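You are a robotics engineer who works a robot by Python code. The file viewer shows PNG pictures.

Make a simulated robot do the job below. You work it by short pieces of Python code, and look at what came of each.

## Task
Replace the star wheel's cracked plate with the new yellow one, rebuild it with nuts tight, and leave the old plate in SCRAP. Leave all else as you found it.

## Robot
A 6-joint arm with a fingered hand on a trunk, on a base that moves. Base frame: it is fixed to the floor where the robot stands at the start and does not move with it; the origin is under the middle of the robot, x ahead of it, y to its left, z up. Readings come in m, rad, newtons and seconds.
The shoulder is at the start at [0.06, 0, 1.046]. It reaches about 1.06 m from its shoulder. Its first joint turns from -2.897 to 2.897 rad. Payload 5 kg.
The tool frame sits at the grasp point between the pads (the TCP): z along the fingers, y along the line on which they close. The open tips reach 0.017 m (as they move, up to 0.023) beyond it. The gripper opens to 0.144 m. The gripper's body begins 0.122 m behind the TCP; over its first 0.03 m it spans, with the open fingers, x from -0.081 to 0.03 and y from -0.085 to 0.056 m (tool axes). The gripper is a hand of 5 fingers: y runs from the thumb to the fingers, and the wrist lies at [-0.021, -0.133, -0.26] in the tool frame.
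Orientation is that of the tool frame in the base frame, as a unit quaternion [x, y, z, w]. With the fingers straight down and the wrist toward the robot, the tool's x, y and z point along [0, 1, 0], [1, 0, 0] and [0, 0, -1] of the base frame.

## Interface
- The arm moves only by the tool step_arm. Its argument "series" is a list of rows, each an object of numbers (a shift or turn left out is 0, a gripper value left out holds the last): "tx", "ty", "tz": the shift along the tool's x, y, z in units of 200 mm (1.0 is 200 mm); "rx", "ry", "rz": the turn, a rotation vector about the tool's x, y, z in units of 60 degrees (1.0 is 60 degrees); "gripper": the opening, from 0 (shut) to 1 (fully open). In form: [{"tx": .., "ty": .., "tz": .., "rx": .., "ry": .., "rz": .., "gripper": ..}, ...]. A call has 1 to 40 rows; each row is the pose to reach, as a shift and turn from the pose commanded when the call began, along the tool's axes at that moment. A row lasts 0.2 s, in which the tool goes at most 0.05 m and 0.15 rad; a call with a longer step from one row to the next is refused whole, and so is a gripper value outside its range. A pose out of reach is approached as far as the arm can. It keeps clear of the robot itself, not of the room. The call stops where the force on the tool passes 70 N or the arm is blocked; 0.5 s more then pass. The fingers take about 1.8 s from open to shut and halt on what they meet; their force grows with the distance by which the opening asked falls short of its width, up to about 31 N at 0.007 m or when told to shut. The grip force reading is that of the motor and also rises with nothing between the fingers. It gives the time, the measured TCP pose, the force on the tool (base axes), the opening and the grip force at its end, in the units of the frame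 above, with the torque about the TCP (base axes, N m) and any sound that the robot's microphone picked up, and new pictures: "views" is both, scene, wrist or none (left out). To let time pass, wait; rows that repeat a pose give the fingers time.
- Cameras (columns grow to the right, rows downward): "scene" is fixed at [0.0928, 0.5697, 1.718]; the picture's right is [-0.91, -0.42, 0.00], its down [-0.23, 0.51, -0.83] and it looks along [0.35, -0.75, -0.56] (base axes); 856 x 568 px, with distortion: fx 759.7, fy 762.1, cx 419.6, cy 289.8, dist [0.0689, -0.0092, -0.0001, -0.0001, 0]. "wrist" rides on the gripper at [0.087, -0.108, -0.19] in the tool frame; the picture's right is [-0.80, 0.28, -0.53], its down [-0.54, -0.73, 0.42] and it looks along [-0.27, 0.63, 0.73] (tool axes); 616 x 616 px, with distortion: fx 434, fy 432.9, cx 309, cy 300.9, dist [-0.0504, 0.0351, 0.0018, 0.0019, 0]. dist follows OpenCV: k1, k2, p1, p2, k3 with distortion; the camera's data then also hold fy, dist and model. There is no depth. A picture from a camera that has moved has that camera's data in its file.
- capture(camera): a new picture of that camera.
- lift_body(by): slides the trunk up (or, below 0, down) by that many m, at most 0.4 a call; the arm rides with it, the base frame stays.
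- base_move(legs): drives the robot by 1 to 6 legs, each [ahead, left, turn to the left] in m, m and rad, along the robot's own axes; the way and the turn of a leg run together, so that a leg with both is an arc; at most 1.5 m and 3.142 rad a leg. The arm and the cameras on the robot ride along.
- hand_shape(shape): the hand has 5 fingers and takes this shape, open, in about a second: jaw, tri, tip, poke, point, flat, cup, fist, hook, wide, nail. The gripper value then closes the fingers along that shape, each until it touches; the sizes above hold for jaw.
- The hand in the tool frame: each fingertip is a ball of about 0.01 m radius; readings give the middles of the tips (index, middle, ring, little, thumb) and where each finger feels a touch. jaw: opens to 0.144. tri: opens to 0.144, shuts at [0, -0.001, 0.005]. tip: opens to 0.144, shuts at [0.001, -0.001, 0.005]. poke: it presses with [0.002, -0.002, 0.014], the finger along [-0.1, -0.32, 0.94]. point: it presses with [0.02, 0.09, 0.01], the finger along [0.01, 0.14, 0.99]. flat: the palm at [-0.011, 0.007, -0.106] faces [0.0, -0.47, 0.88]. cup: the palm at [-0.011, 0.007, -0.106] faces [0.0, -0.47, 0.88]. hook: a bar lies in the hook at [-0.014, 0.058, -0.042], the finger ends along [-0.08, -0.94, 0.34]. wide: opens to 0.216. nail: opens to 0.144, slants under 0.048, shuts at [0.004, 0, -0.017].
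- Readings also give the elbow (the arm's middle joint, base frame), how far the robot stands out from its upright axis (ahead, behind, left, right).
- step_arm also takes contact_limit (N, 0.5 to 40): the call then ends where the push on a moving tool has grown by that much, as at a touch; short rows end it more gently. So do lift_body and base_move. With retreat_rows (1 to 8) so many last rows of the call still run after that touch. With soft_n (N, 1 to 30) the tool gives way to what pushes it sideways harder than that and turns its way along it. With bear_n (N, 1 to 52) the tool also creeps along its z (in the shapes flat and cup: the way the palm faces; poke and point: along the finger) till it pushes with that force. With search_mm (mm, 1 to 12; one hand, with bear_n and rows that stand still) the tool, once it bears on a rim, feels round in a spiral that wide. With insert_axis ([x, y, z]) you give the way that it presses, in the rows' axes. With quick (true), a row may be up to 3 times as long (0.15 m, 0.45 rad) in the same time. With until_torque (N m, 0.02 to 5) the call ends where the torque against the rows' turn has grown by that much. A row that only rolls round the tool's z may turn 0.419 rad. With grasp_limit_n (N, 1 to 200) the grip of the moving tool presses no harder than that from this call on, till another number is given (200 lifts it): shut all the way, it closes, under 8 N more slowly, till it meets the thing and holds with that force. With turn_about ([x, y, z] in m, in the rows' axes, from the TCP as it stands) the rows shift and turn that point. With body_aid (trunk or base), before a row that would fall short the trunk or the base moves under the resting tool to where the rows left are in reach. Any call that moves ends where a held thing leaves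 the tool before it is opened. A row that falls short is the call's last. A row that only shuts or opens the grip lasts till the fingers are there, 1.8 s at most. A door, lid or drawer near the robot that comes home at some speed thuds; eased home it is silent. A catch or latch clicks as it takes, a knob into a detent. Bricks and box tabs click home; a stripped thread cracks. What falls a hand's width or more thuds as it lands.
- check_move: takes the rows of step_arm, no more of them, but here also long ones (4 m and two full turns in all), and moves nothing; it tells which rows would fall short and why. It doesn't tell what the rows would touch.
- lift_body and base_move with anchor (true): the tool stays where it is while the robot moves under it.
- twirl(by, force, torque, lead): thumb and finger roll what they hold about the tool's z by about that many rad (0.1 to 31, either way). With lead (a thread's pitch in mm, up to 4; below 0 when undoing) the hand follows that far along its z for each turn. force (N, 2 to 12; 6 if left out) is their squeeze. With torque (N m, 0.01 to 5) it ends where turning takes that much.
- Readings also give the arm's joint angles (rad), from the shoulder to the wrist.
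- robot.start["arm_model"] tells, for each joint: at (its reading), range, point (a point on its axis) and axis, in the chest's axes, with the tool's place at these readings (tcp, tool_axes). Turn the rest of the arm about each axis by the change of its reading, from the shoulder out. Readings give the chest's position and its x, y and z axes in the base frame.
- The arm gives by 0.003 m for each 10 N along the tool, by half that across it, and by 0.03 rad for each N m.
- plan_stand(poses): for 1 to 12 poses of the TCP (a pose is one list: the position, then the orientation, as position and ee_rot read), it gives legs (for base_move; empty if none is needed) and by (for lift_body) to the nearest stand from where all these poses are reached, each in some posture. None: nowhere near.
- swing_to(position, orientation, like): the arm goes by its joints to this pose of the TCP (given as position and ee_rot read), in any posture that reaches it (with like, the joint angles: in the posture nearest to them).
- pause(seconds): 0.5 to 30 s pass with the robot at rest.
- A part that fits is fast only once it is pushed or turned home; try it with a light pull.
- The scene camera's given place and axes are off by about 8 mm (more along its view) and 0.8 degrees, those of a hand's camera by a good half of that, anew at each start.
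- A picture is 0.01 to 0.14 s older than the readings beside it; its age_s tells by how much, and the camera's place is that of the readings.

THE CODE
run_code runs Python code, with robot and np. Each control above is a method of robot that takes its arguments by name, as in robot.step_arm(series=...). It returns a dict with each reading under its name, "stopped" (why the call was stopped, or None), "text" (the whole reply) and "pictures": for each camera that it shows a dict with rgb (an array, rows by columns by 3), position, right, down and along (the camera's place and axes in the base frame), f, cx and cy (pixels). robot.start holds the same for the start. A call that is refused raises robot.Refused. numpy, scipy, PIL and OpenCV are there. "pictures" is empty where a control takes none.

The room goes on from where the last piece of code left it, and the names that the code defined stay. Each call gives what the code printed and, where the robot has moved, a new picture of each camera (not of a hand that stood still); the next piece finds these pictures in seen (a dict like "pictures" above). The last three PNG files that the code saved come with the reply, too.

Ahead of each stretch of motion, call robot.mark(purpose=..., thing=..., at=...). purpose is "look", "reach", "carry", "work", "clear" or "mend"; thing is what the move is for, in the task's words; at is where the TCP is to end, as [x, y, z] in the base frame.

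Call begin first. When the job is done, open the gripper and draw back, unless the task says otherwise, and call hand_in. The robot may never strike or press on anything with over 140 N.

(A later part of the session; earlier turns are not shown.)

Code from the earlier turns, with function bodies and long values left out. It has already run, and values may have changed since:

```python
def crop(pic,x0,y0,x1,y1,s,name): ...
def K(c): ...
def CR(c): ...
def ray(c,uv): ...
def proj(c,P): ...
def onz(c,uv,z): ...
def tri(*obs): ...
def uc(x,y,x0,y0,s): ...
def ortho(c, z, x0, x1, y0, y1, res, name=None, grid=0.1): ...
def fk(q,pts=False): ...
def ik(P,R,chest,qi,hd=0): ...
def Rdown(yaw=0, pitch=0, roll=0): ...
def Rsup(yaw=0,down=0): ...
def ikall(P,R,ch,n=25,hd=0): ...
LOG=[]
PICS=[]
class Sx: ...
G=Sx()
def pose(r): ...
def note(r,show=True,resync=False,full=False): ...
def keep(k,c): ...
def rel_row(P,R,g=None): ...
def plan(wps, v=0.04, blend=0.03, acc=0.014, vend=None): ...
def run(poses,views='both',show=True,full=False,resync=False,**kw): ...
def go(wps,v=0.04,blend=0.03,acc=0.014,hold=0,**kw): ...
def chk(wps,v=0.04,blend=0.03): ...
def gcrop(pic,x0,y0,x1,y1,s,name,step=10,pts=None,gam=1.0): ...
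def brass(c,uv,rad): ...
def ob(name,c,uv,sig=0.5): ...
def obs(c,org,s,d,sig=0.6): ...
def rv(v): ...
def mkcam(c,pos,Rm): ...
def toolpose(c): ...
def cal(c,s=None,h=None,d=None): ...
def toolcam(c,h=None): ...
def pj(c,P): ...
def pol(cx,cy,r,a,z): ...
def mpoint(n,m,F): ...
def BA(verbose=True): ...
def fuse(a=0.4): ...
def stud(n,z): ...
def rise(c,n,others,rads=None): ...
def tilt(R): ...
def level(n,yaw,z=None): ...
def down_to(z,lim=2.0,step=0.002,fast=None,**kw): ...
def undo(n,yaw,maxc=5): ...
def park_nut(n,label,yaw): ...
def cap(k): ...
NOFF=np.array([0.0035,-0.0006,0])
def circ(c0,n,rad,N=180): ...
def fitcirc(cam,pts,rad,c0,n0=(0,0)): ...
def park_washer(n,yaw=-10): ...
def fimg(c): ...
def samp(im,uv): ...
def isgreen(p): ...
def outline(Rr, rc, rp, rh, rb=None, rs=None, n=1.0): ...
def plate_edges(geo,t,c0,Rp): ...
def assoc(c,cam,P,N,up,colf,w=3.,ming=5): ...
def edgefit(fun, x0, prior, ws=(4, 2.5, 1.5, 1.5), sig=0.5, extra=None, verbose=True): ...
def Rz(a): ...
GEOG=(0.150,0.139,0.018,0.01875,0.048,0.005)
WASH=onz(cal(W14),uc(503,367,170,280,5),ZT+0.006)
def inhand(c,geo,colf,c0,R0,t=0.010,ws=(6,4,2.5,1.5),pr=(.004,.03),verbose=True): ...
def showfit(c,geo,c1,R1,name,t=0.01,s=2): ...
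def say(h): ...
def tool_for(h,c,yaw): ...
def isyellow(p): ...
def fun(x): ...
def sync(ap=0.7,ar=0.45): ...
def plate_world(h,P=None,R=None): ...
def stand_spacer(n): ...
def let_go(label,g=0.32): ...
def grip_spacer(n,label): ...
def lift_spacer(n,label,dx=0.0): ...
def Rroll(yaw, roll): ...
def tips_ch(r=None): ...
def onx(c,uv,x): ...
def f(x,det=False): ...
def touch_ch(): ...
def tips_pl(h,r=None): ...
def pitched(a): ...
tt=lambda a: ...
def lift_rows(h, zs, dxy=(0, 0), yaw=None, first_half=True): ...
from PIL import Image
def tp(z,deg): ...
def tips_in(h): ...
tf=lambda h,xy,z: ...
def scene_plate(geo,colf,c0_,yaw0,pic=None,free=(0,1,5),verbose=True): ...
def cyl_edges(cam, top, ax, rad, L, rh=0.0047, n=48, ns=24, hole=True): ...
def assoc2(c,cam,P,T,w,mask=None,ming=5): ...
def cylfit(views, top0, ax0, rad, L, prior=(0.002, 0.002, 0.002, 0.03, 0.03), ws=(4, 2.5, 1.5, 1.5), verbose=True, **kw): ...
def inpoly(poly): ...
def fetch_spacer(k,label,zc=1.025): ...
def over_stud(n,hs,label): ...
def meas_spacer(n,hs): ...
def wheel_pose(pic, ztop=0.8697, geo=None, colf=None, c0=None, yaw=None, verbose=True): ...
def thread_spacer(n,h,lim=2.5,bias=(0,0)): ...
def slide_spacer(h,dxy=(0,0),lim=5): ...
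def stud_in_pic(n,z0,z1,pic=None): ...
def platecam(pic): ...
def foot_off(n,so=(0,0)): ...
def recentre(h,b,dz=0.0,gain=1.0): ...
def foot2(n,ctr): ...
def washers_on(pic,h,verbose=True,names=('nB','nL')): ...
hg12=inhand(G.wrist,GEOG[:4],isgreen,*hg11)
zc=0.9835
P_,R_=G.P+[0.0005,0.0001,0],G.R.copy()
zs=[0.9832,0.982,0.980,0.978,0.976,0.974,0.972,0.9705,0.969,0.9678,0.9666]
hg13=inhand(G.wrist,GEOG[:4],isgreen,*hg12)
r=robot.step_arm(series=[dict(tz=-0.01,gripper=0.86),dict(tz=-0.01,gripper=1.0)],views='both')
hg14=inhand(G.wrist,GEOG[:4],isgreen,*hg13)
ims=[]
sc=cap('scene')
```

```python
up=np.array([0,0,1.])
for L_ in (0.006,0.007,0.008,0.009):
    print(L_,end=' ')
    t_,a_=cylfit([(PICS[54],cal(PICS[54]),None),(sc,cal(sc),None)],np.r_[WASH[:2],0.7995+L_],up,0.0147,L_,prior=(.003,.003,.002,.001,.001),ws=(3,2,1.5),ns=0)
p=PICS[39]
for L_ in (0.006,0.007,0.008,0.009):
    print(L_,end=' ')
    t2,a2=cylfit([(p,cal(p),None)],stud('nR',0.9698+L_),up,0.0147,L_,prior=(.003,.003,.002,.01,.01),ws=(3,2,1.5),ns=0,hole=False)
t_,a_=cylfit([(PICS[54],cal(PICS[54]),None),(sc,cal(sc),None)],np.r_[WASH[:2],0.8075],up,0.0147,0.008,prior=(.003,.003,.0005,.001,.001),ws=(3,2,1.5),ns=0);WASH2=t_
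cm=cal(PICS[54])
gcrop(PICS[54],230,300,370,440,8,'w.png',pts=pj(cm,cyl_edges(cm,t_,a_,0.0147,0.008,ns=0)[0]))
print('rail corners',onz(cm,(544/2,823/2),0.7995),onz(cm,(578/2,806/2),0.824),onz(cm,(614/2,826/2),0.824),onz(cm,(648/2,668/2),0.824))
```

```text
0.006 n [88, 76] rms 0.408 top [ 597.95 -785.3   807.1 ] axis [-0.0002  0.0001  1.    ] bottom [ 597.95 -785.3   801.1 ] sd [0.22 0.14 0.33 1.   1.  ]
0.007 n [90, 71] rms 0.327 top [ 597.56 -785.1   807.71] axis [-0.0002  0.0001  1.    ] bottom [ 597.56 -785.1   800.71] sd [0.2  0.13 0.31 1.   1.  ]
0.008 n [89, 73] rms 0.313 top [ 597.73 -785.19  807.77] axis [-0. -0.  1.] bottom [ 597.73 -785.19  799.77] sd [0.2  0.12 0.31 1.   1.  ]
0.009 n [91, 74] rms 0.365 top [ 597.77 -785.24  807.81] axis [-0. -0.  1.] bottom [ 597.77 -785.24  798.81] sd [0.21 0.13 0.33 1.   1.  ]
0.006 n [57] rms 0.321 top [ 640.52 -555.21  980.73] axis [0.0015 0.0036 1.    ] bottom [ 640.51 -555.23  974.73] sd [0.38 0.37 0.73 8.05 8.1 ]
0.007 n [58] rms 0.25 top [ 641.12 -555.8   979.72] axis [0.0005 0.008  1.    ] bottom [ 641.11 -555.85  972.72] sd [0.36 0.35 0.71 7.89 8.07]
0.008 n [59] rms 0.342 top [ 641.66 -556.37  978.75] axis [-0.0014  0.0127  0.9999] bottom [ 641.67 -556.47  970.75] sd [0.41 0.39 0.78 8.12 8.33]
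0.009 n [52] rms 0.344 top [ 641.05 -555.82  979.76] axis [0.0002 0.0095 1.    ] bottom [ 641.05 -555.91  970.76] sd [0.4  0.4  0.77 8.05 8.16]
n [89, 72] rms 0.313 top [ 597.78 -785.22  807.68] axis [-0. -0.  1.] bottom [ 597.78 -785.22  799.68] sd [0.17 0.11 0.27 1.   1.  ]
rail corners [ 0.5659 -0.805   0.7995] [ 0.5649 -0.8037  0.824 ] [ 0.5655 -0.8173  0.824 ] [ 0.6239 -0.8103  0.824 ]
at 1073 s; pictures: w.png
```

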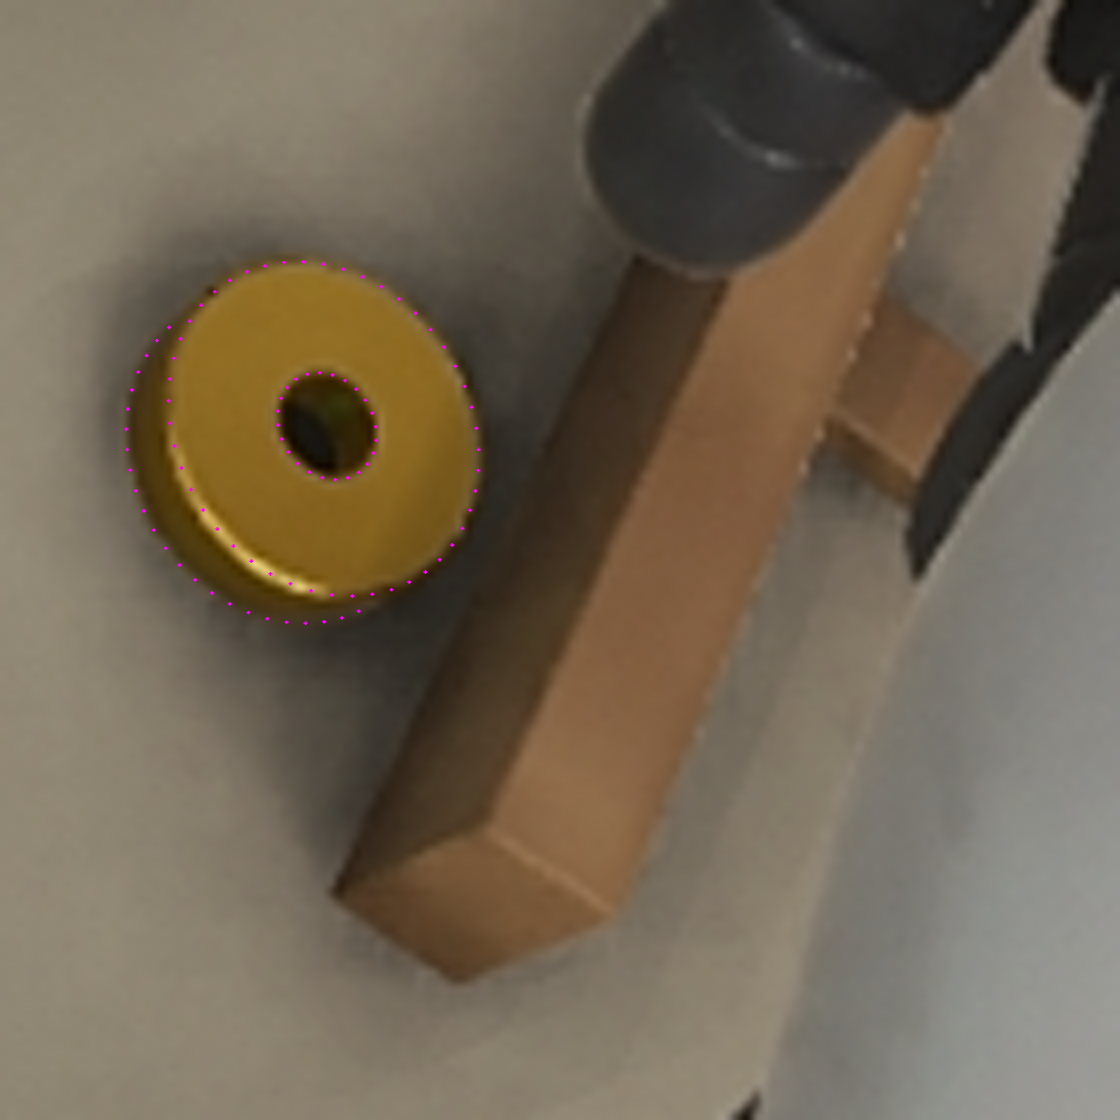

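```python
ims=[]
for i,z0,x0_ in((41,-0.0141,0.003),(43,-0.008,-0.001)):
    p=PICS[i];cam=toolcam(p)
    m=inpoly([(275,450),(276,400),(285,391),(305,389),(320,398),(326,450)])
    m2=inpoly([(300,340),(303,353),(318,361),(335,357),(345,335),(330,310)])
    best=None
    t_,a_=cylfit([(p,cam,lambda u:m(u)&m2(u))],np.array([x0_,-0.0015,z0]),np.array([0,0,-1.]),0.0147,0.008,prior=(.004,.002,.004,.15,.15),ws=(7,5,3,2,1.5),ns=0,hole=(i==43))
    gcrop(p,250,330,350,430,7,'t.png',pts=pj(cam,cyl_edges(cam,t_,a_,0.0147,0.008,ns=0)[0]));ims.append(np.array(Image.open('t.png')))
Image.fromarray(np.hstack(ims)).save('w.png')
```

```text
n [41] rms 0.289 top [  2.62  -1.36 -12.49] axis [ 0.0504  0.0001 -0.9987] bottom [ 2.22 -1.36 -4.5 ] sd [ 0.46  0.78  1.17 22.7  17.1 ]
n [66] rms 0.308 top [ 2.92 -0.42 -6.83] axis [ 0.2028  0.0393 -0.9784] bottom [ 1.29 -0.74  1.  ] sd [ 0.35  0.5   0.84 18.17 17.04]
at 1073 s; pictures: t.png, w.png
```

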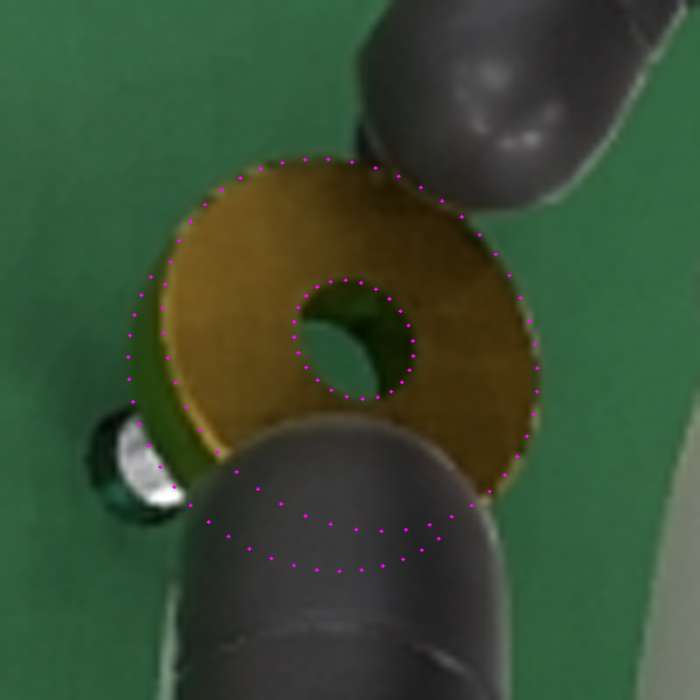

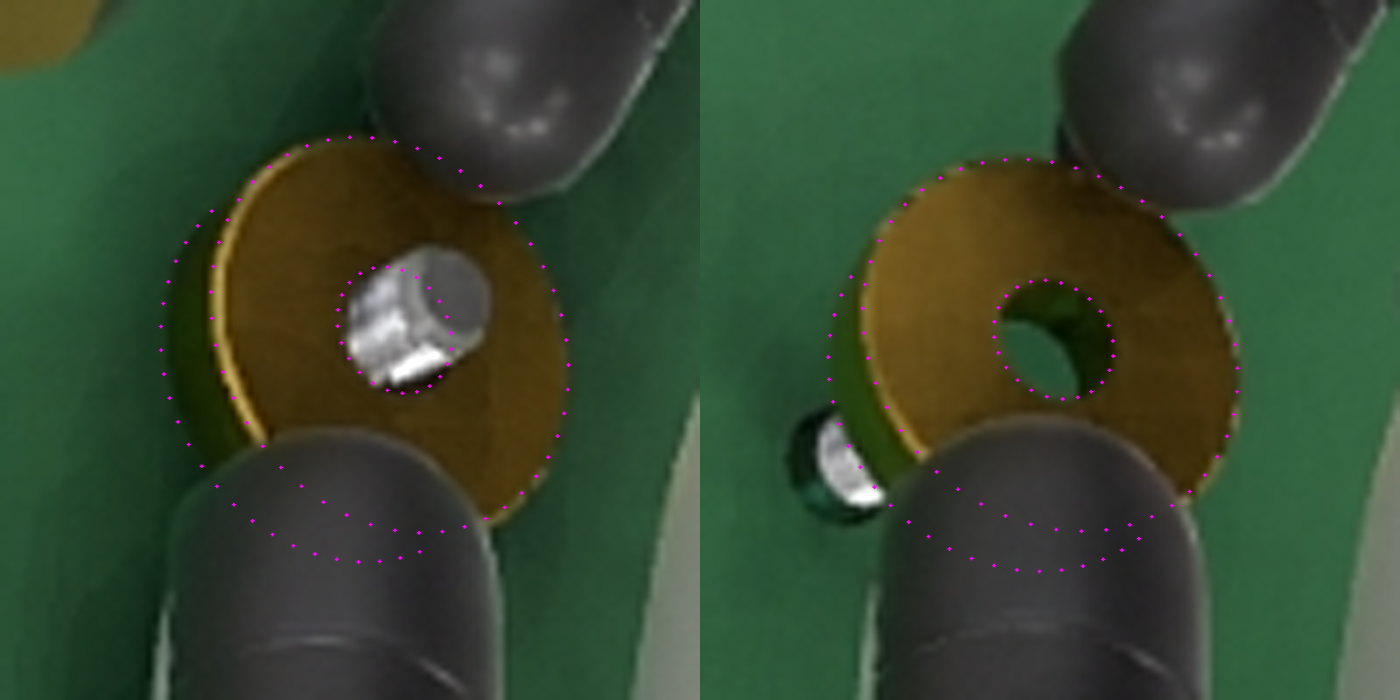

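```python
ch=np.array([-0.0397,-0.4533,1.046])
for y1 in (-5,-20,-34,10):
    qq=np.array(G.r['joint angles']);print('end yaw',y1)
    pts=[(np.r_[WASH2[:2],0.80],-5),(np.r_[WASH2[:2],0.90],-5),(np.r_[WASH2[:2]+[0.005,0.04],0.99],-5+0.2*(y1+5)),(np.r_[0.62,-0.66,1.0],-5+0.6*(y1+5)),(stud('nR',1.0),y1),(stud('nR',0.967),y1)]
    for P_,yw_ in pts:
        qq,e_=ik(P_,Rdown(yw_),ch,qq);print('  ',np.round(qq,2),round(e_,4))
for i in (34,35,36,37,38,41,42): print(LOG[i]['joint angles'],LOG[i]['ee_rot'])
print(G.r['joint angles'],NOFF)
```

```text
end yaw -5
   [ 0.66  0.61  0.    1.72  0.83  0.48 -1.51] 0.0
   [ 0.66  0.46  0.    1.68  0.52  0.63 -1.24] 0.0
   [ 0.6   0.31  0.    1.65  0.3   0.77 -1.02] 0.0
   [ 0.44  0.23  0.    1.73  0.2   0.69 -0.78] 0.0
   [ 0.23  0.2   0.    1.78  0.01  0.62 -0.42] 0.0
   [ 0.23  0.23  0.    1.82  0.06  0.53 -0.43] 0.0
end yaw -20
   [ 0.66  0.61  0.    1.72  0.83  0.48 -1.51] 0.0
   [ 0.66  0.46  0.    1.68  0.52  0.63 -1.24] 0.0
   [ 0.58  0.3   0.    1.67  0.27  0.73 -0.93] 0.0
   [ 0.4   0.21  0.    1.76  0.02  0.62 -0.44] 0.0
   [ 0.16  0.18  0.    1.79 -0.38  0.62  0.18] 0.0
   [ 0.16  0.22  0.    1.84 -0.39  0.54  0.24] 0.0
end yaw -34
   [ 0.66  0.61  0.    1.72  0.83  0.48 -1.51] 0.0
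   [ 0.66  0.46  0.    1.68  0.52  0.63 -1.24] 0.0
   [ 0.57  0.29  0.    1.68  0.23  0.7  -0.84] 0.0
   [ 0.36  0.2   0.    1.78 -0.19  0.6  -0.1 ] 0.0
   [ 0.1   0.2   0.    1.77 -0.69  0.75  0.63] 0.0
   [ 0.1   0.23  0.    1.82 -0.72  0.67  0.71] 0.0
end yaw 10
   [ 0.66  0.61  0.    1.72  0.83  0.48 -1.51] 0.0
   [ 0.66  0.46  0.    1.68  0.52  0.63 -1.24] 0.0
   [ 0.61  0.32  0.    1.63  0.33  0.8  -1.11] 0.0
   [ 0.47  0.26  0.    1.69  0.31  0.79 -1.07] 0.0
   [ 0.29  0.24  0.    1.72  0.28  0.75 -0.96] 0.0
   [ 0.29  0.27  0.    1.77  0.35  0.67 -1.01] 0.0
[0.194, 0.187, 0.0, 1.775, -0.134, 0.618, -0.197] [0.767, 0.642, 0.0, 0.001]
[0.197, 0.209, 0.0, 1.817, -0.096, 0.545, -0.204] [0.763, 0.646, -0.002, 0.0]
[0.204, 0.222, 0.0, 1.836, -0.073, 0.499, -0.197] [0.767, 0.642, 0.004, 0.002]
[0.204, 0.222, 0.0, 1.838, -0.075, 0.497, -0.197] [0.768, 0.641, 0.003, 0.0]
[0.202, 0.188, 0.0, 1.796, -0.106, 0.585, -0.209] [0.767, 0.642, 0.004, 0.001]
[0.695, 0.515, 0.0, 1.719, 0.691, 0.628, -1.524] [0.708, 0.706, 0.002, 0.002]
[0.714, 0.459, 0.0, 1.78, 0.682, 0.642, -1.548] [0.705, 0.709, -0.003, 0.0]
[0.084, 0.492, 0.0, 1.447, -0.675, 0.798, 0.572] [ 0.0035 -0.0006  0.    ]
at 1073 s; pictures: none, as the robot has not moved
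```

```python
G.P,G.R=G.Pa.copy(),G.Ra.copy()
RW=Rdown(-6);WOFF=np.array([0.0033,-0.0012,0])
PW=np.r_[WASH2[:2],0.818]-RW@WOFF
P0=G.P.copy()
r=go([(P0+[0,0,0.04],G.R),(P0+[-0.03,-0.06,0.07],Rdown(-28))],v=0.03,views=None)
robot.mark(purpose='reach',thing='third washer',at=[float(v) for v in np.r_[PW[:2],0.797]])
r=robot.hand_shape(shape='nail');note(r);G.g=1.0
wps=[(np.r_[PW[:2]+[0.01,0],1.02],RW,0.5),(np.r_[PW[:2],0.90],RW,0.28),(PW,RW,0.28)]
r=go(wps,v=0.04,blend=0.05,hold=2);sync()
print(r['fingertips'])
def fit_washer(t0,a0=np.array([0,0,-1.]),prior=(.003,.003,.0007,.005,.005),ws=(4,2.5,1.5,1.5),mask=None,name='w.png'):
    p=G.wrist;cam=toolcam(p)
    t_,a_=cylfit([(p,cam,mask)],t0,a0,0.0147,0.008,prior=prior,ws=ws,ns=0)
    gcrop(p,220,310,360,450,8,name,pts=pj(cam,cyl_edges(cam,t_,a_,0.0147,0.008,ns=0)[0]));return t_,a_
hw=fit_washer(G.Ra.T@(np.r_[WASH2[:2],0.8076]-G.Pa),G.Ra.T@up)
```

```text
t1076.3 P [ 0.7059 -0.6226  1.0367] dP(mm) [-0.4  0.1  2.6] dR(mrad) [-3.1 -6.5  4.6] F [-0.7, 0.1, -0.3] T [0.0, -0.04, -0.02] op 0.1367 gf 0.0 stop None
    {"joints allow a turn about the tool's z of": [1.396, -1.571]}
t1077.3 P [ 0.7064 -0.6212  1.0357] dP(mm) [0.1 1.5 1.6] dR(mrad) [-6.9 -4.1  4.6] F [0.0, 0.1, -0.3] T [0.02, 0.0, 0.01] op 0.1344 gf 0.0 stop None
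t1081.3 P [ 0.5999 -0.7877  0.8181] dP(mm) [1.3 0.9 0.1] dR(mrad) [-3.1 -5.5 -0. ] F [-0.4, 0.2, 0.6] T [-0.02, 0.01, -0.03] op 0.0399 gf 0.0 stop None
    {'mean force': [-0.02, 0.06, 0.05], "joints allow a turn about the tool's z of": [0.175, -1.571]}
[[0.0029, 0.0295, -0.0157], [-0.0128, -0.0047, -0.0672], [-0.035, -0.01, -0.0783], [-0.052, -0.0121, -0.0882], [0.0029, -0.0324, -0.0176]]
n [81] rms 0.3 top [ 3.66 -2.98 10.96] axis [-0.0012  0.0067 -1.    ] bottom [ 3.67 -3.04 18.96] sd [0.2  0.28 0.54 4.82 4.83]
at 1081 s; pictures: scene, wrist, w.png
```

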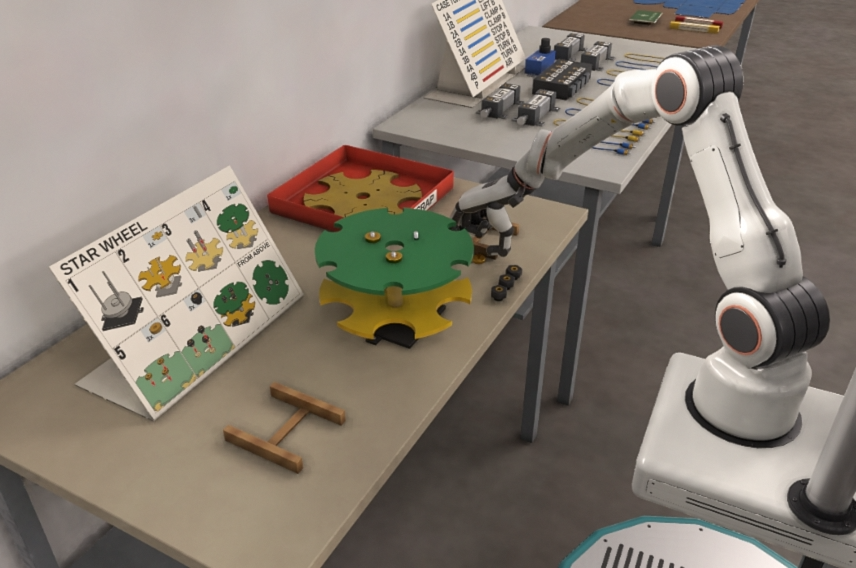

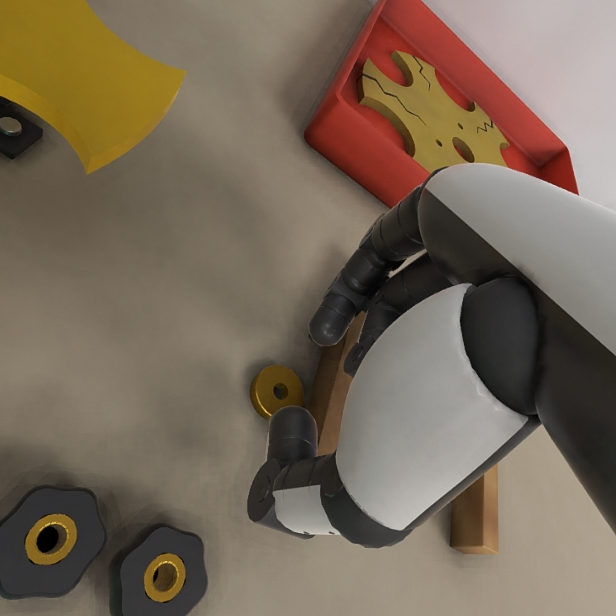

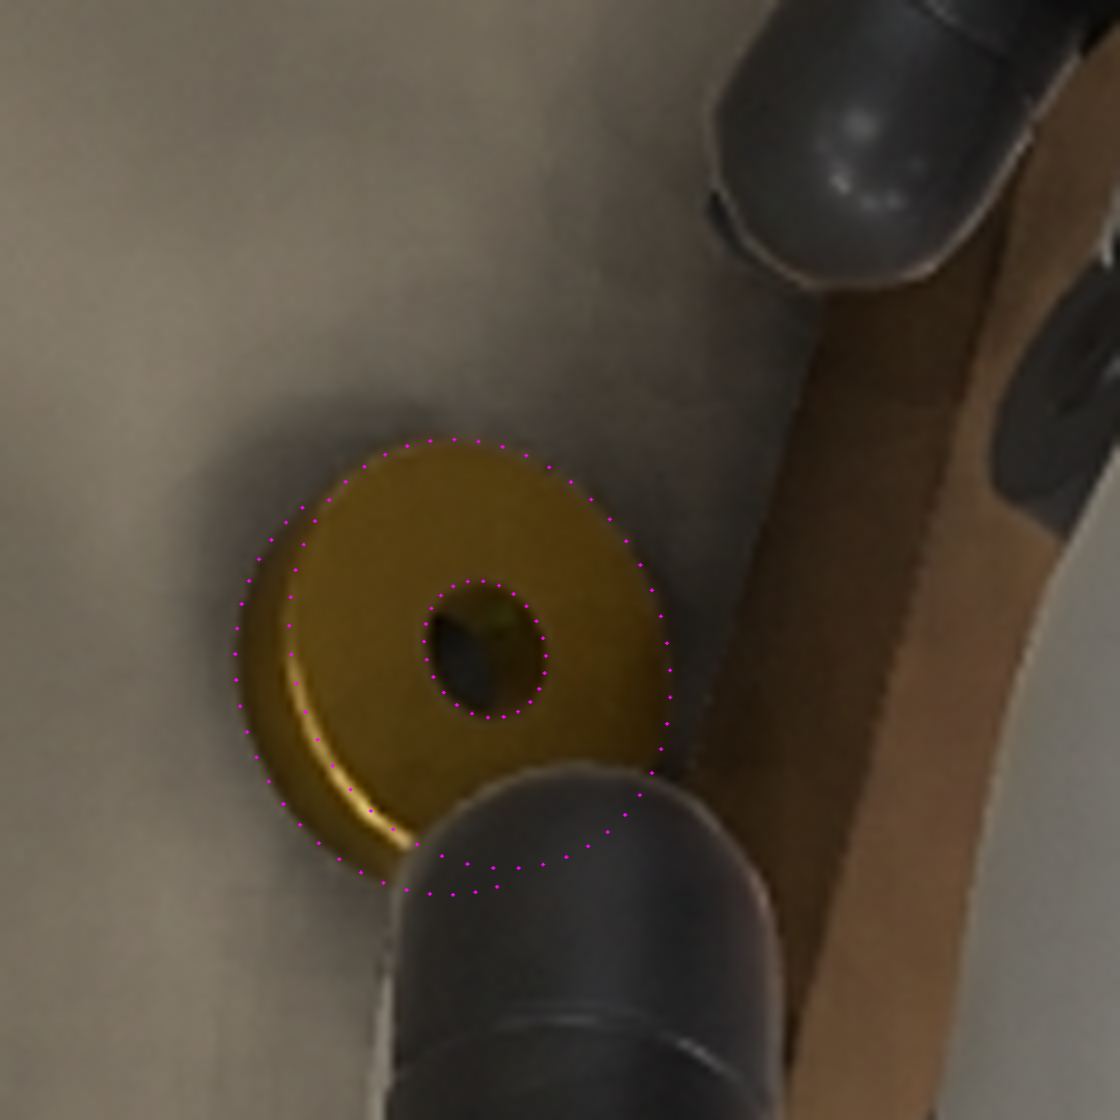

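```python
WT=np.array([0.0033,-0.0012,-0.0102])
dt=hw[0]-WT;Pa_=G.P.copy();d_=G.Ra@dt
Rn=RW@G.Ra.T@G.R
ps=[(Pa_+d_*[min(1,2.5*a),min(1,2.5*a),a],Rn) for a in (0.2,0.42,0.62,0.78,0.9,1.0,1.0)]
r=run(ps,contact_limit=2.5);sync()
WM=inpoly([(270,450),(272,402),(283,392),(303,390),(320,398),(326,450)]);WM2=inpoly([(304,320),(305,340),(318,348),(335,345),(350,325),(330,310)])
hw=fit_washer(G.Ra.T@(np.r_[WASH2[:2],0.8076]-G.Pa),G.Ra.T@up,mask=lambda u:WM(u)&WM2(u))
print('by pose',np.round(G.Ra.T@(np.r_[WASH2[:2],0.8076]-G.Pa)*1e3,2),r['fingertips'])
```

```text
t1082.8 P [ 0.598  -0.787   0.7997] dP(mm) [-0.8  1.3  2.8] dR(mrad) [-8.6  1.7  2.1] F [0.2, -0.6, -0.7] T [0.03, 0.0, 0.02] op 0.0399 gf 0.0 stop None
    {"joints allow a turn about the tool's z of": [0.175, -1.571]}
n [71] rms 0.284 top [ 2.08 -1.08 -7.97] axis [-0.0091 -0.0024 -1.    ] bottom [ 2.15 -1.06  0.03] sd [0.21 0.32 0.5  4.73 4.68]
by pose [ 2.62 -1.05 -8.57] [[0.0029, 0.0295, -0.0157], [-0.0128, -0.0047, -0.0672], [-0.035, -0.01, -0.0783], [-0.052, -0.0121, -0.0882], [0.0029, -0.0324, -0.0176]]
at 1083 s; pictures: scene, wrist, w.png
```

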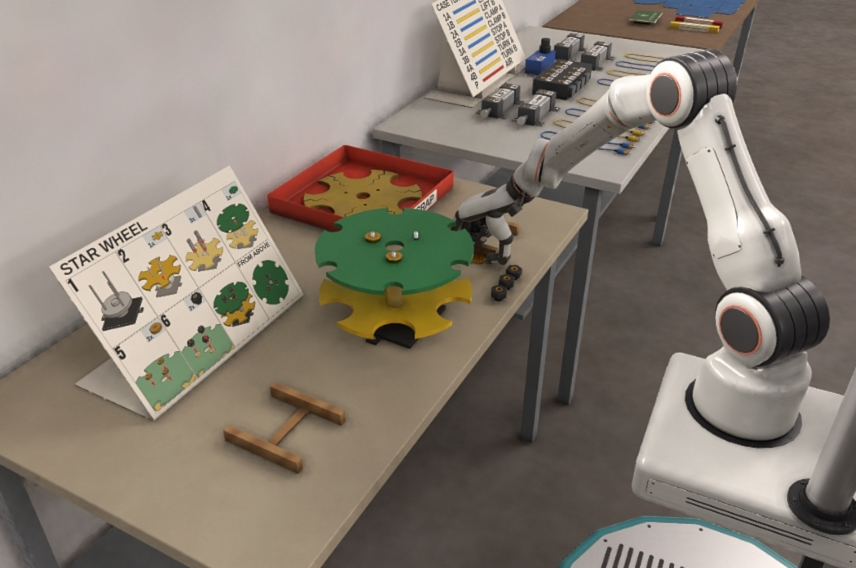

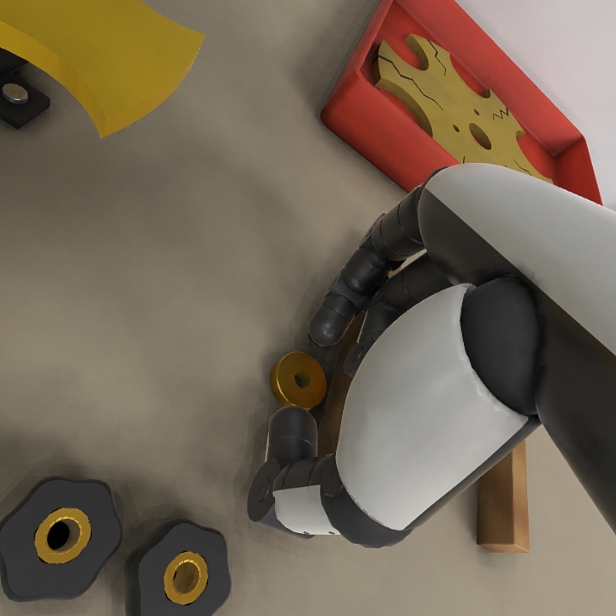

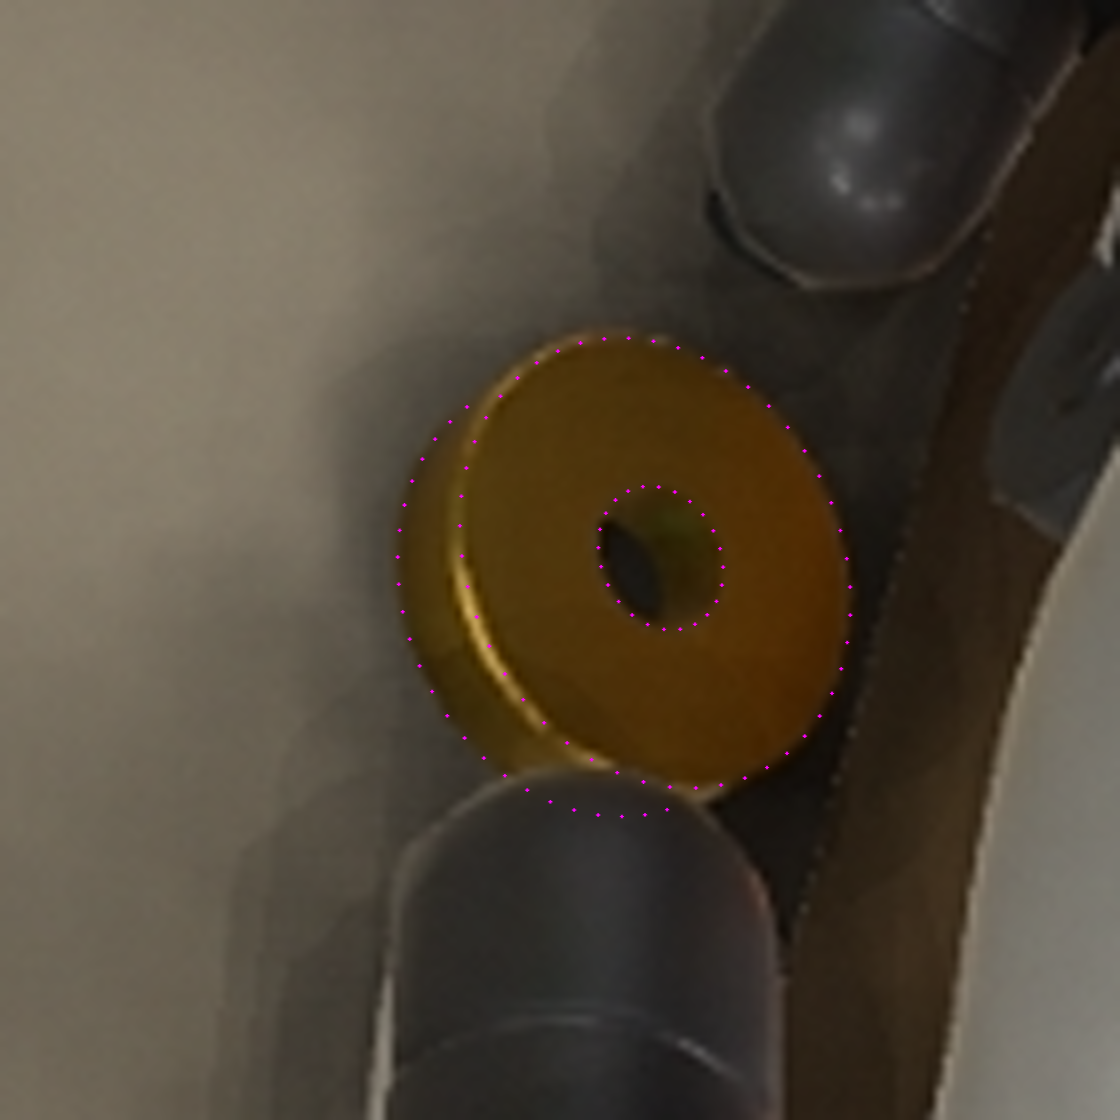

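```python
P_=G.P+G.R@np.array([-0.0008,0,0.0019]);R_=G.R.copy()
r=run([(P_,R_),(P_,R_,0.2),(P_,R_,0.0),(P_,R_),(P_,R_),(P_,R_)],grasp_limit_n=7);sync()
print(r['fingertips'])
WM2=inpoly([(298,320),(299,350),(312,360),(332,358),(350,325),(330,310)]);WM=inpoly([(270,450),(273,398),(285,387),(305,385),(322,394),(328,450)])
hw=fit_washer(G.Ra.T@(np.r_[WASH2[:2],0.8076]-G.Pa),G.Ra.T@up,mask=lambda u:WM(u)&WM2(u),prior=(.003,.003,.0007,.03,.03))
print('by pose',np.round(G.Ra.T@(np.r_[WASH2[:2],0.8076]-G.Pa)*1e3,2))
```

```text
t1085.2 P [ 0.5993 -0.7892  0.7972] dP(mm) [ 0.8 -0.3  0.7] dR(mrad) [-6.5 -0.2  0.7] F [0.3, 0.4, 1.9] T [-0.01, -0.02, -0.01] op 0.0218 gf 5.3 stop None
    {'mean force': [0.1, -0.12, 0.91], 'touch': [[0.0047, 0.0131, -0.0102], None, None, None, [0.0015, -0.0157, -0.0082]], "joints allow a turn about the tool's z of": [0.175, -1.571]}
[[0.0046, 0.0187, -0.0169], [-0.0116, -0.0055, -0.0768], [-0.035, -0.0094, -0.087], [-0.0519, -0.0104, -0.0957], [0.0033, -0.0242, -0.0175]]
n [55] rms 0.344 top [  4.02  -2.07 -10.53] axis [-0.028   0.0114 -0.9995] bottom [ 4.24 -2.16 -2.53] sd [ 0.24  0.39  0.6  19.03 15.  ]
by pose [  3.8   -1.68 -10.78]
at 1085 s; pictures: scene, wrist, w.png
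```

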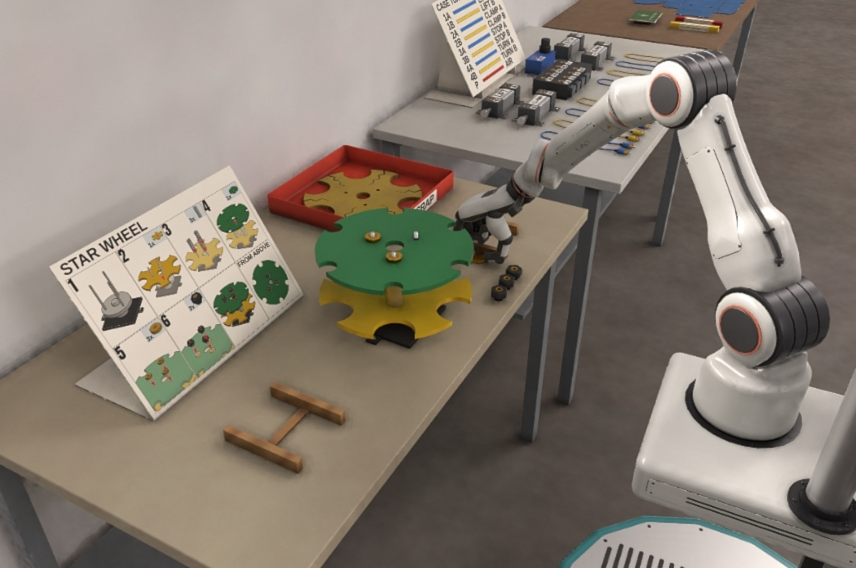

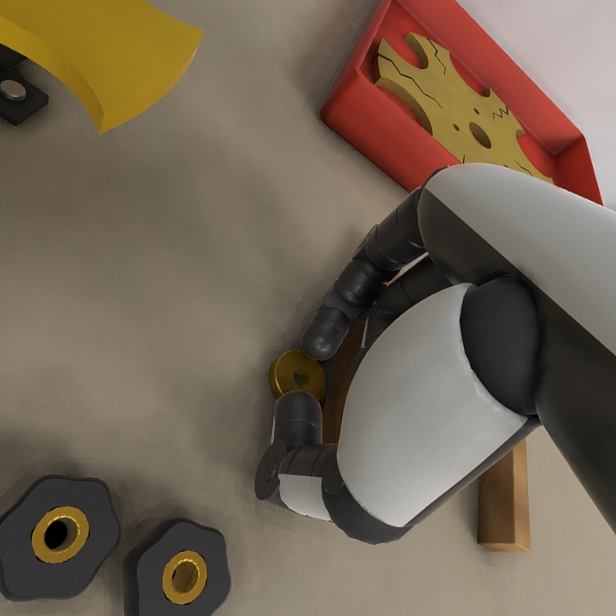

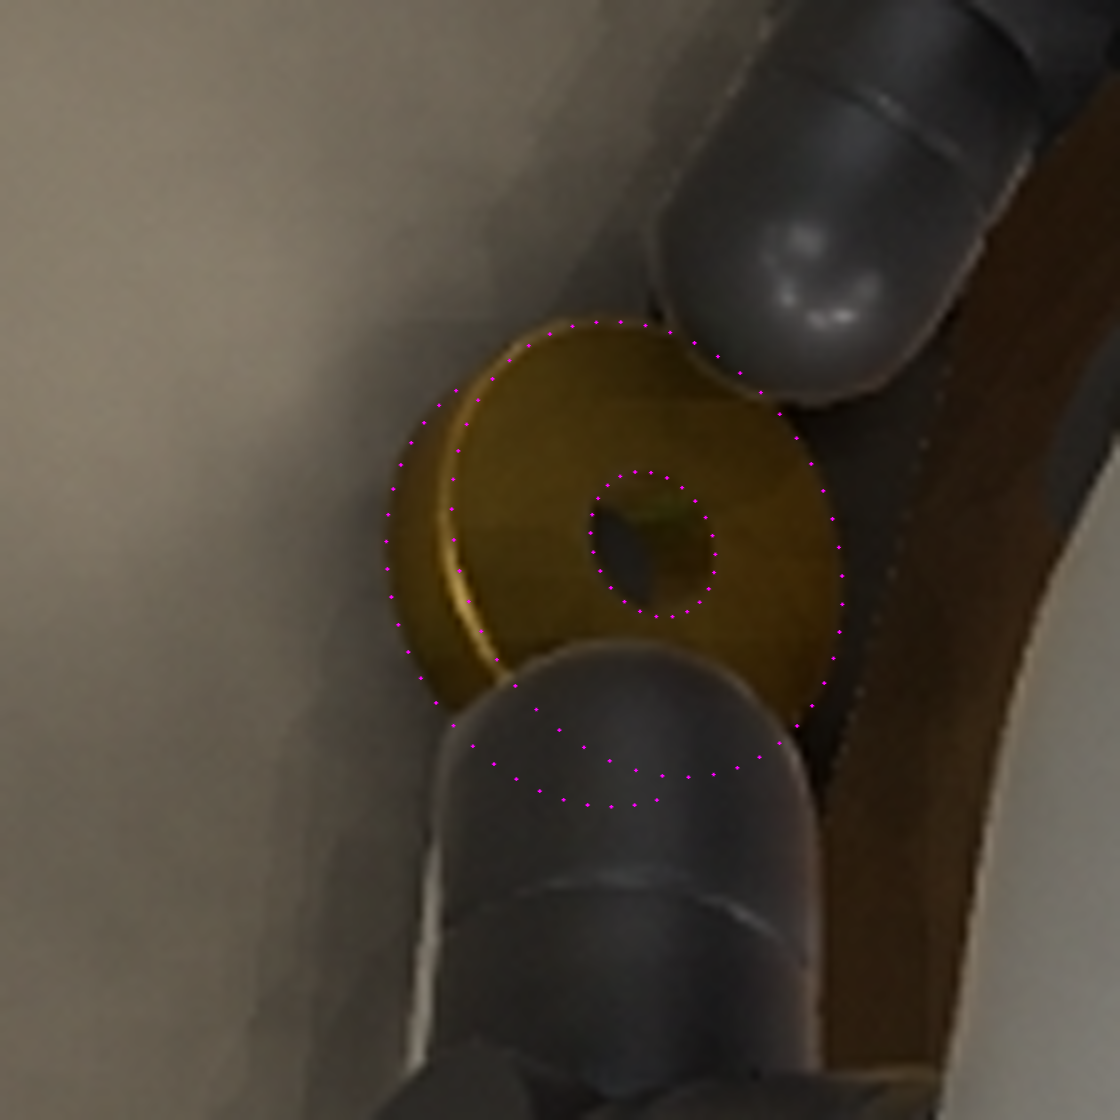

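```python
robot.mark(purpose='carry',thing='third washer',at=[float(v) for v in stud('nR',0.9675)])
P_,R_=G.P.copy(),G.R.copy()
r=run([(P_+[0,0,z],R_) for z in (0.0005,0.001,0.0015,0.002,0.0025,0.003,0.004,0.0055,0.007,0.009,0.009)]);sync()
print(r['fingertips'])
hw=fit_washer(hw[0],hw[1],mask=lambda u:WM(u)&WM2(u),prior=(.003,.002,.002,.15,.15),ws=(6,4,2.5,1.5,1.5))
```

```text
t1087.5 P [ 0.5977 -0.7892  0.805 ] dP(mm) [-1.2 -0.1 -0.7] dR(mrad) [-2.9  1.2 -0.2] F [-0.5, 0.0, -1.0] T [-0.02, 0.0, 0.01] op 0.0188 gf 3.2 stop None
    {'touch': [[0.0008, 0.0135, -0.0059], None, None, None, [0.001, -0.0148, -0.0073]], "joints allow a turn about the tool's z of": [0.175, -1.571]}
[[0.0037, 0.02, -0.0154], [-0.0117, -0.0043, -0.0773], [-0.0351, -0.0084, -0.0873], [-0.051, -0.0105, -0.0948], [0.0027, -0.0223, -0.0184]]
n [63] rms 0.237 top [ 4.27 -0.47 -8.41] axis [ 0.0387  0.1412 -0.9892] bottom [ 3.96 -1.6  -0.5 ] sd [ 0.44  0.72  1.15 16.84 15.39]
at 1088 s; pictures: scene, wrist, w.png
```

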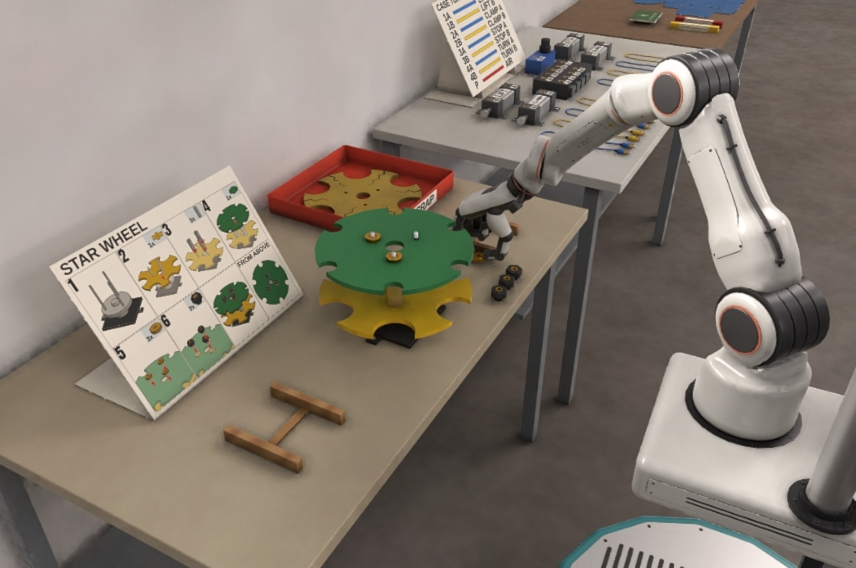

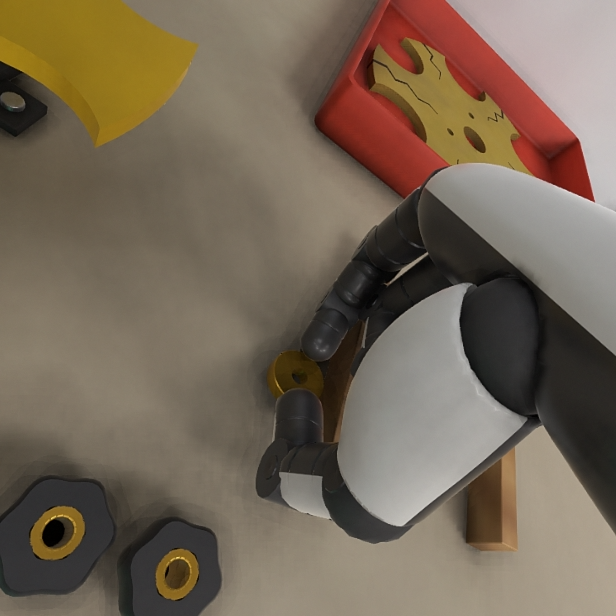

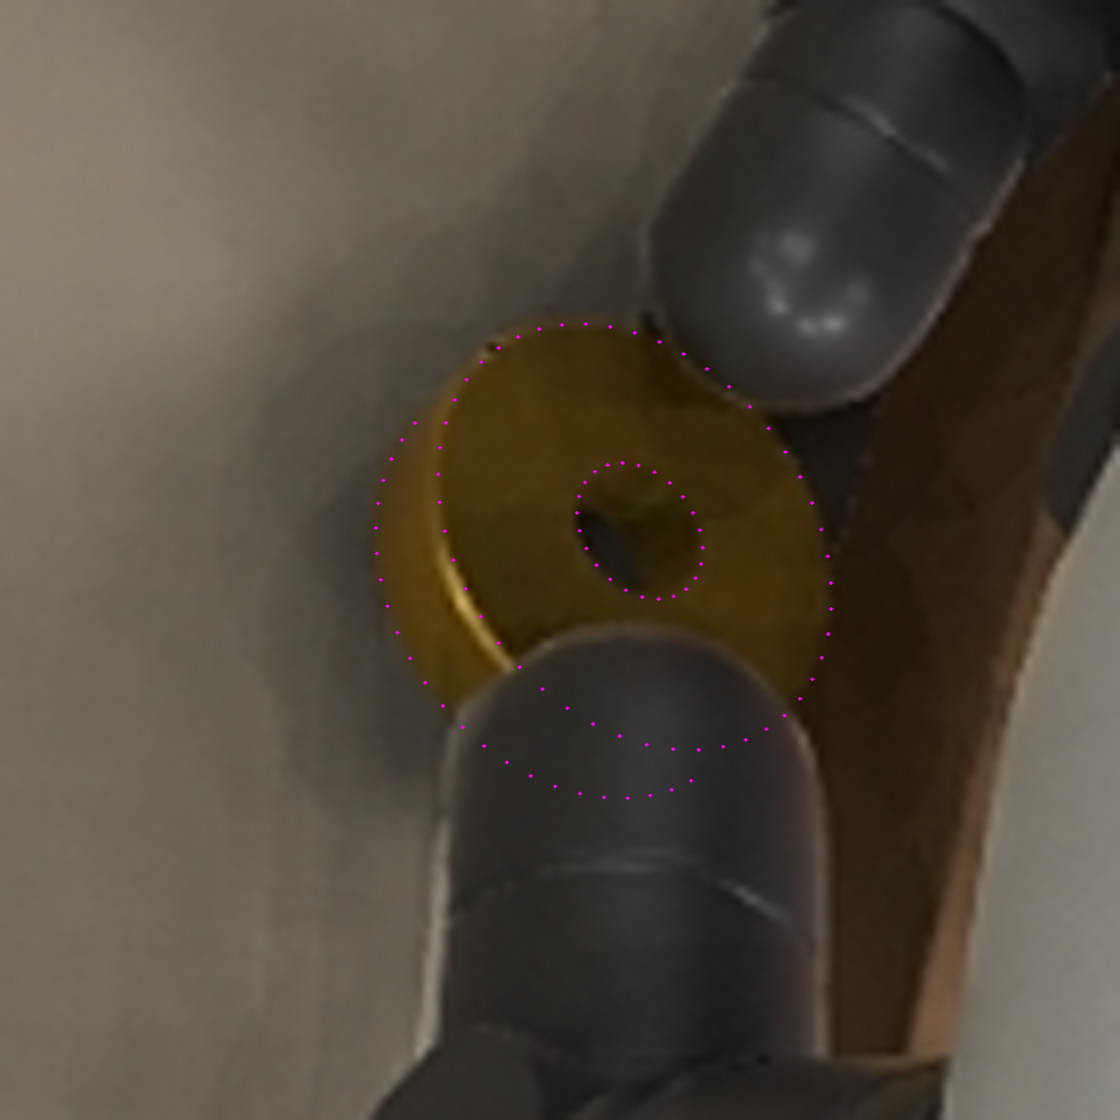

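```python
RAILP=np.array([0.590,-0.8128])
wc=np.array([0.0041,-0.0010,0])
Pr=np.r_[RAILP,0]-G.R@wc;Pr[2]=0
robot.mark(purpose='carry',thing='third washer onto the rail for a deeper grip',at=[float(Pr[0]),float(Pr[1]),0.822])
P_,R_=G.P.copy(),G.R.copy()
ps=plan([(np.r_[P_[:2],0.8325],R_),(np.r_[Pr[:2],0.8325],R_),(np.r_[Pr[:2],0.8275],R_)],v=0.006,acc=0.0022,blend=0.004)
print(len(ps))
r=run(ps);sync()
print(r['fingertips'])
hw=fit_washer(hw[0],hw[1],mask=lambda u:WM(u)&WM2(u),prior=(.003,.002,.002,.15,.15),ws=(6,4,2.5,1.5,1.5))
print('washer bottom centre',G.Pa+G.Ra@(hw[0]-0.008*hw[1]))
```

```text
13
t1090.4 P [ 0.5917 -0.8164  0.8283] dP(mm) [1.1 0.6 0.8] dR(mrad) [7.2 6.  0.7] F [0.0, 0.2, -0.8] T [-0.02, 0.05, 0.0] op 0.0189 gf 3.1 stop None
    {'touch': [[0.001, 0.0127, -0.0059], None, None, None, [0.0011, -0.0145, -0.0072]], "joints allow a turn about the tool's z of": [0.175, -1.571]}
[[0.0037, 0.02, -0.0154], [-0.0123, -0.0036, -0.0757], [-0.0343, -0.0085, -0.0873], [-0.051, -0.0105, -0.0948], [0.0027, -0.0223, -0.0184]]
n [60] rms 0.229 top [ 4.52 -0.51 -8.24] axis [ 0.0309  0.1158 -0.9928] bottom [ 4.27 -1.44 -0.3 ] sd [ 0.35  0.54  0.88 16.17 14.4 ]
washer bottom centre [ 0.5904 -0.8124  0.828 ]
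at 1090 s; pictures: scene, wrist, w.png
```

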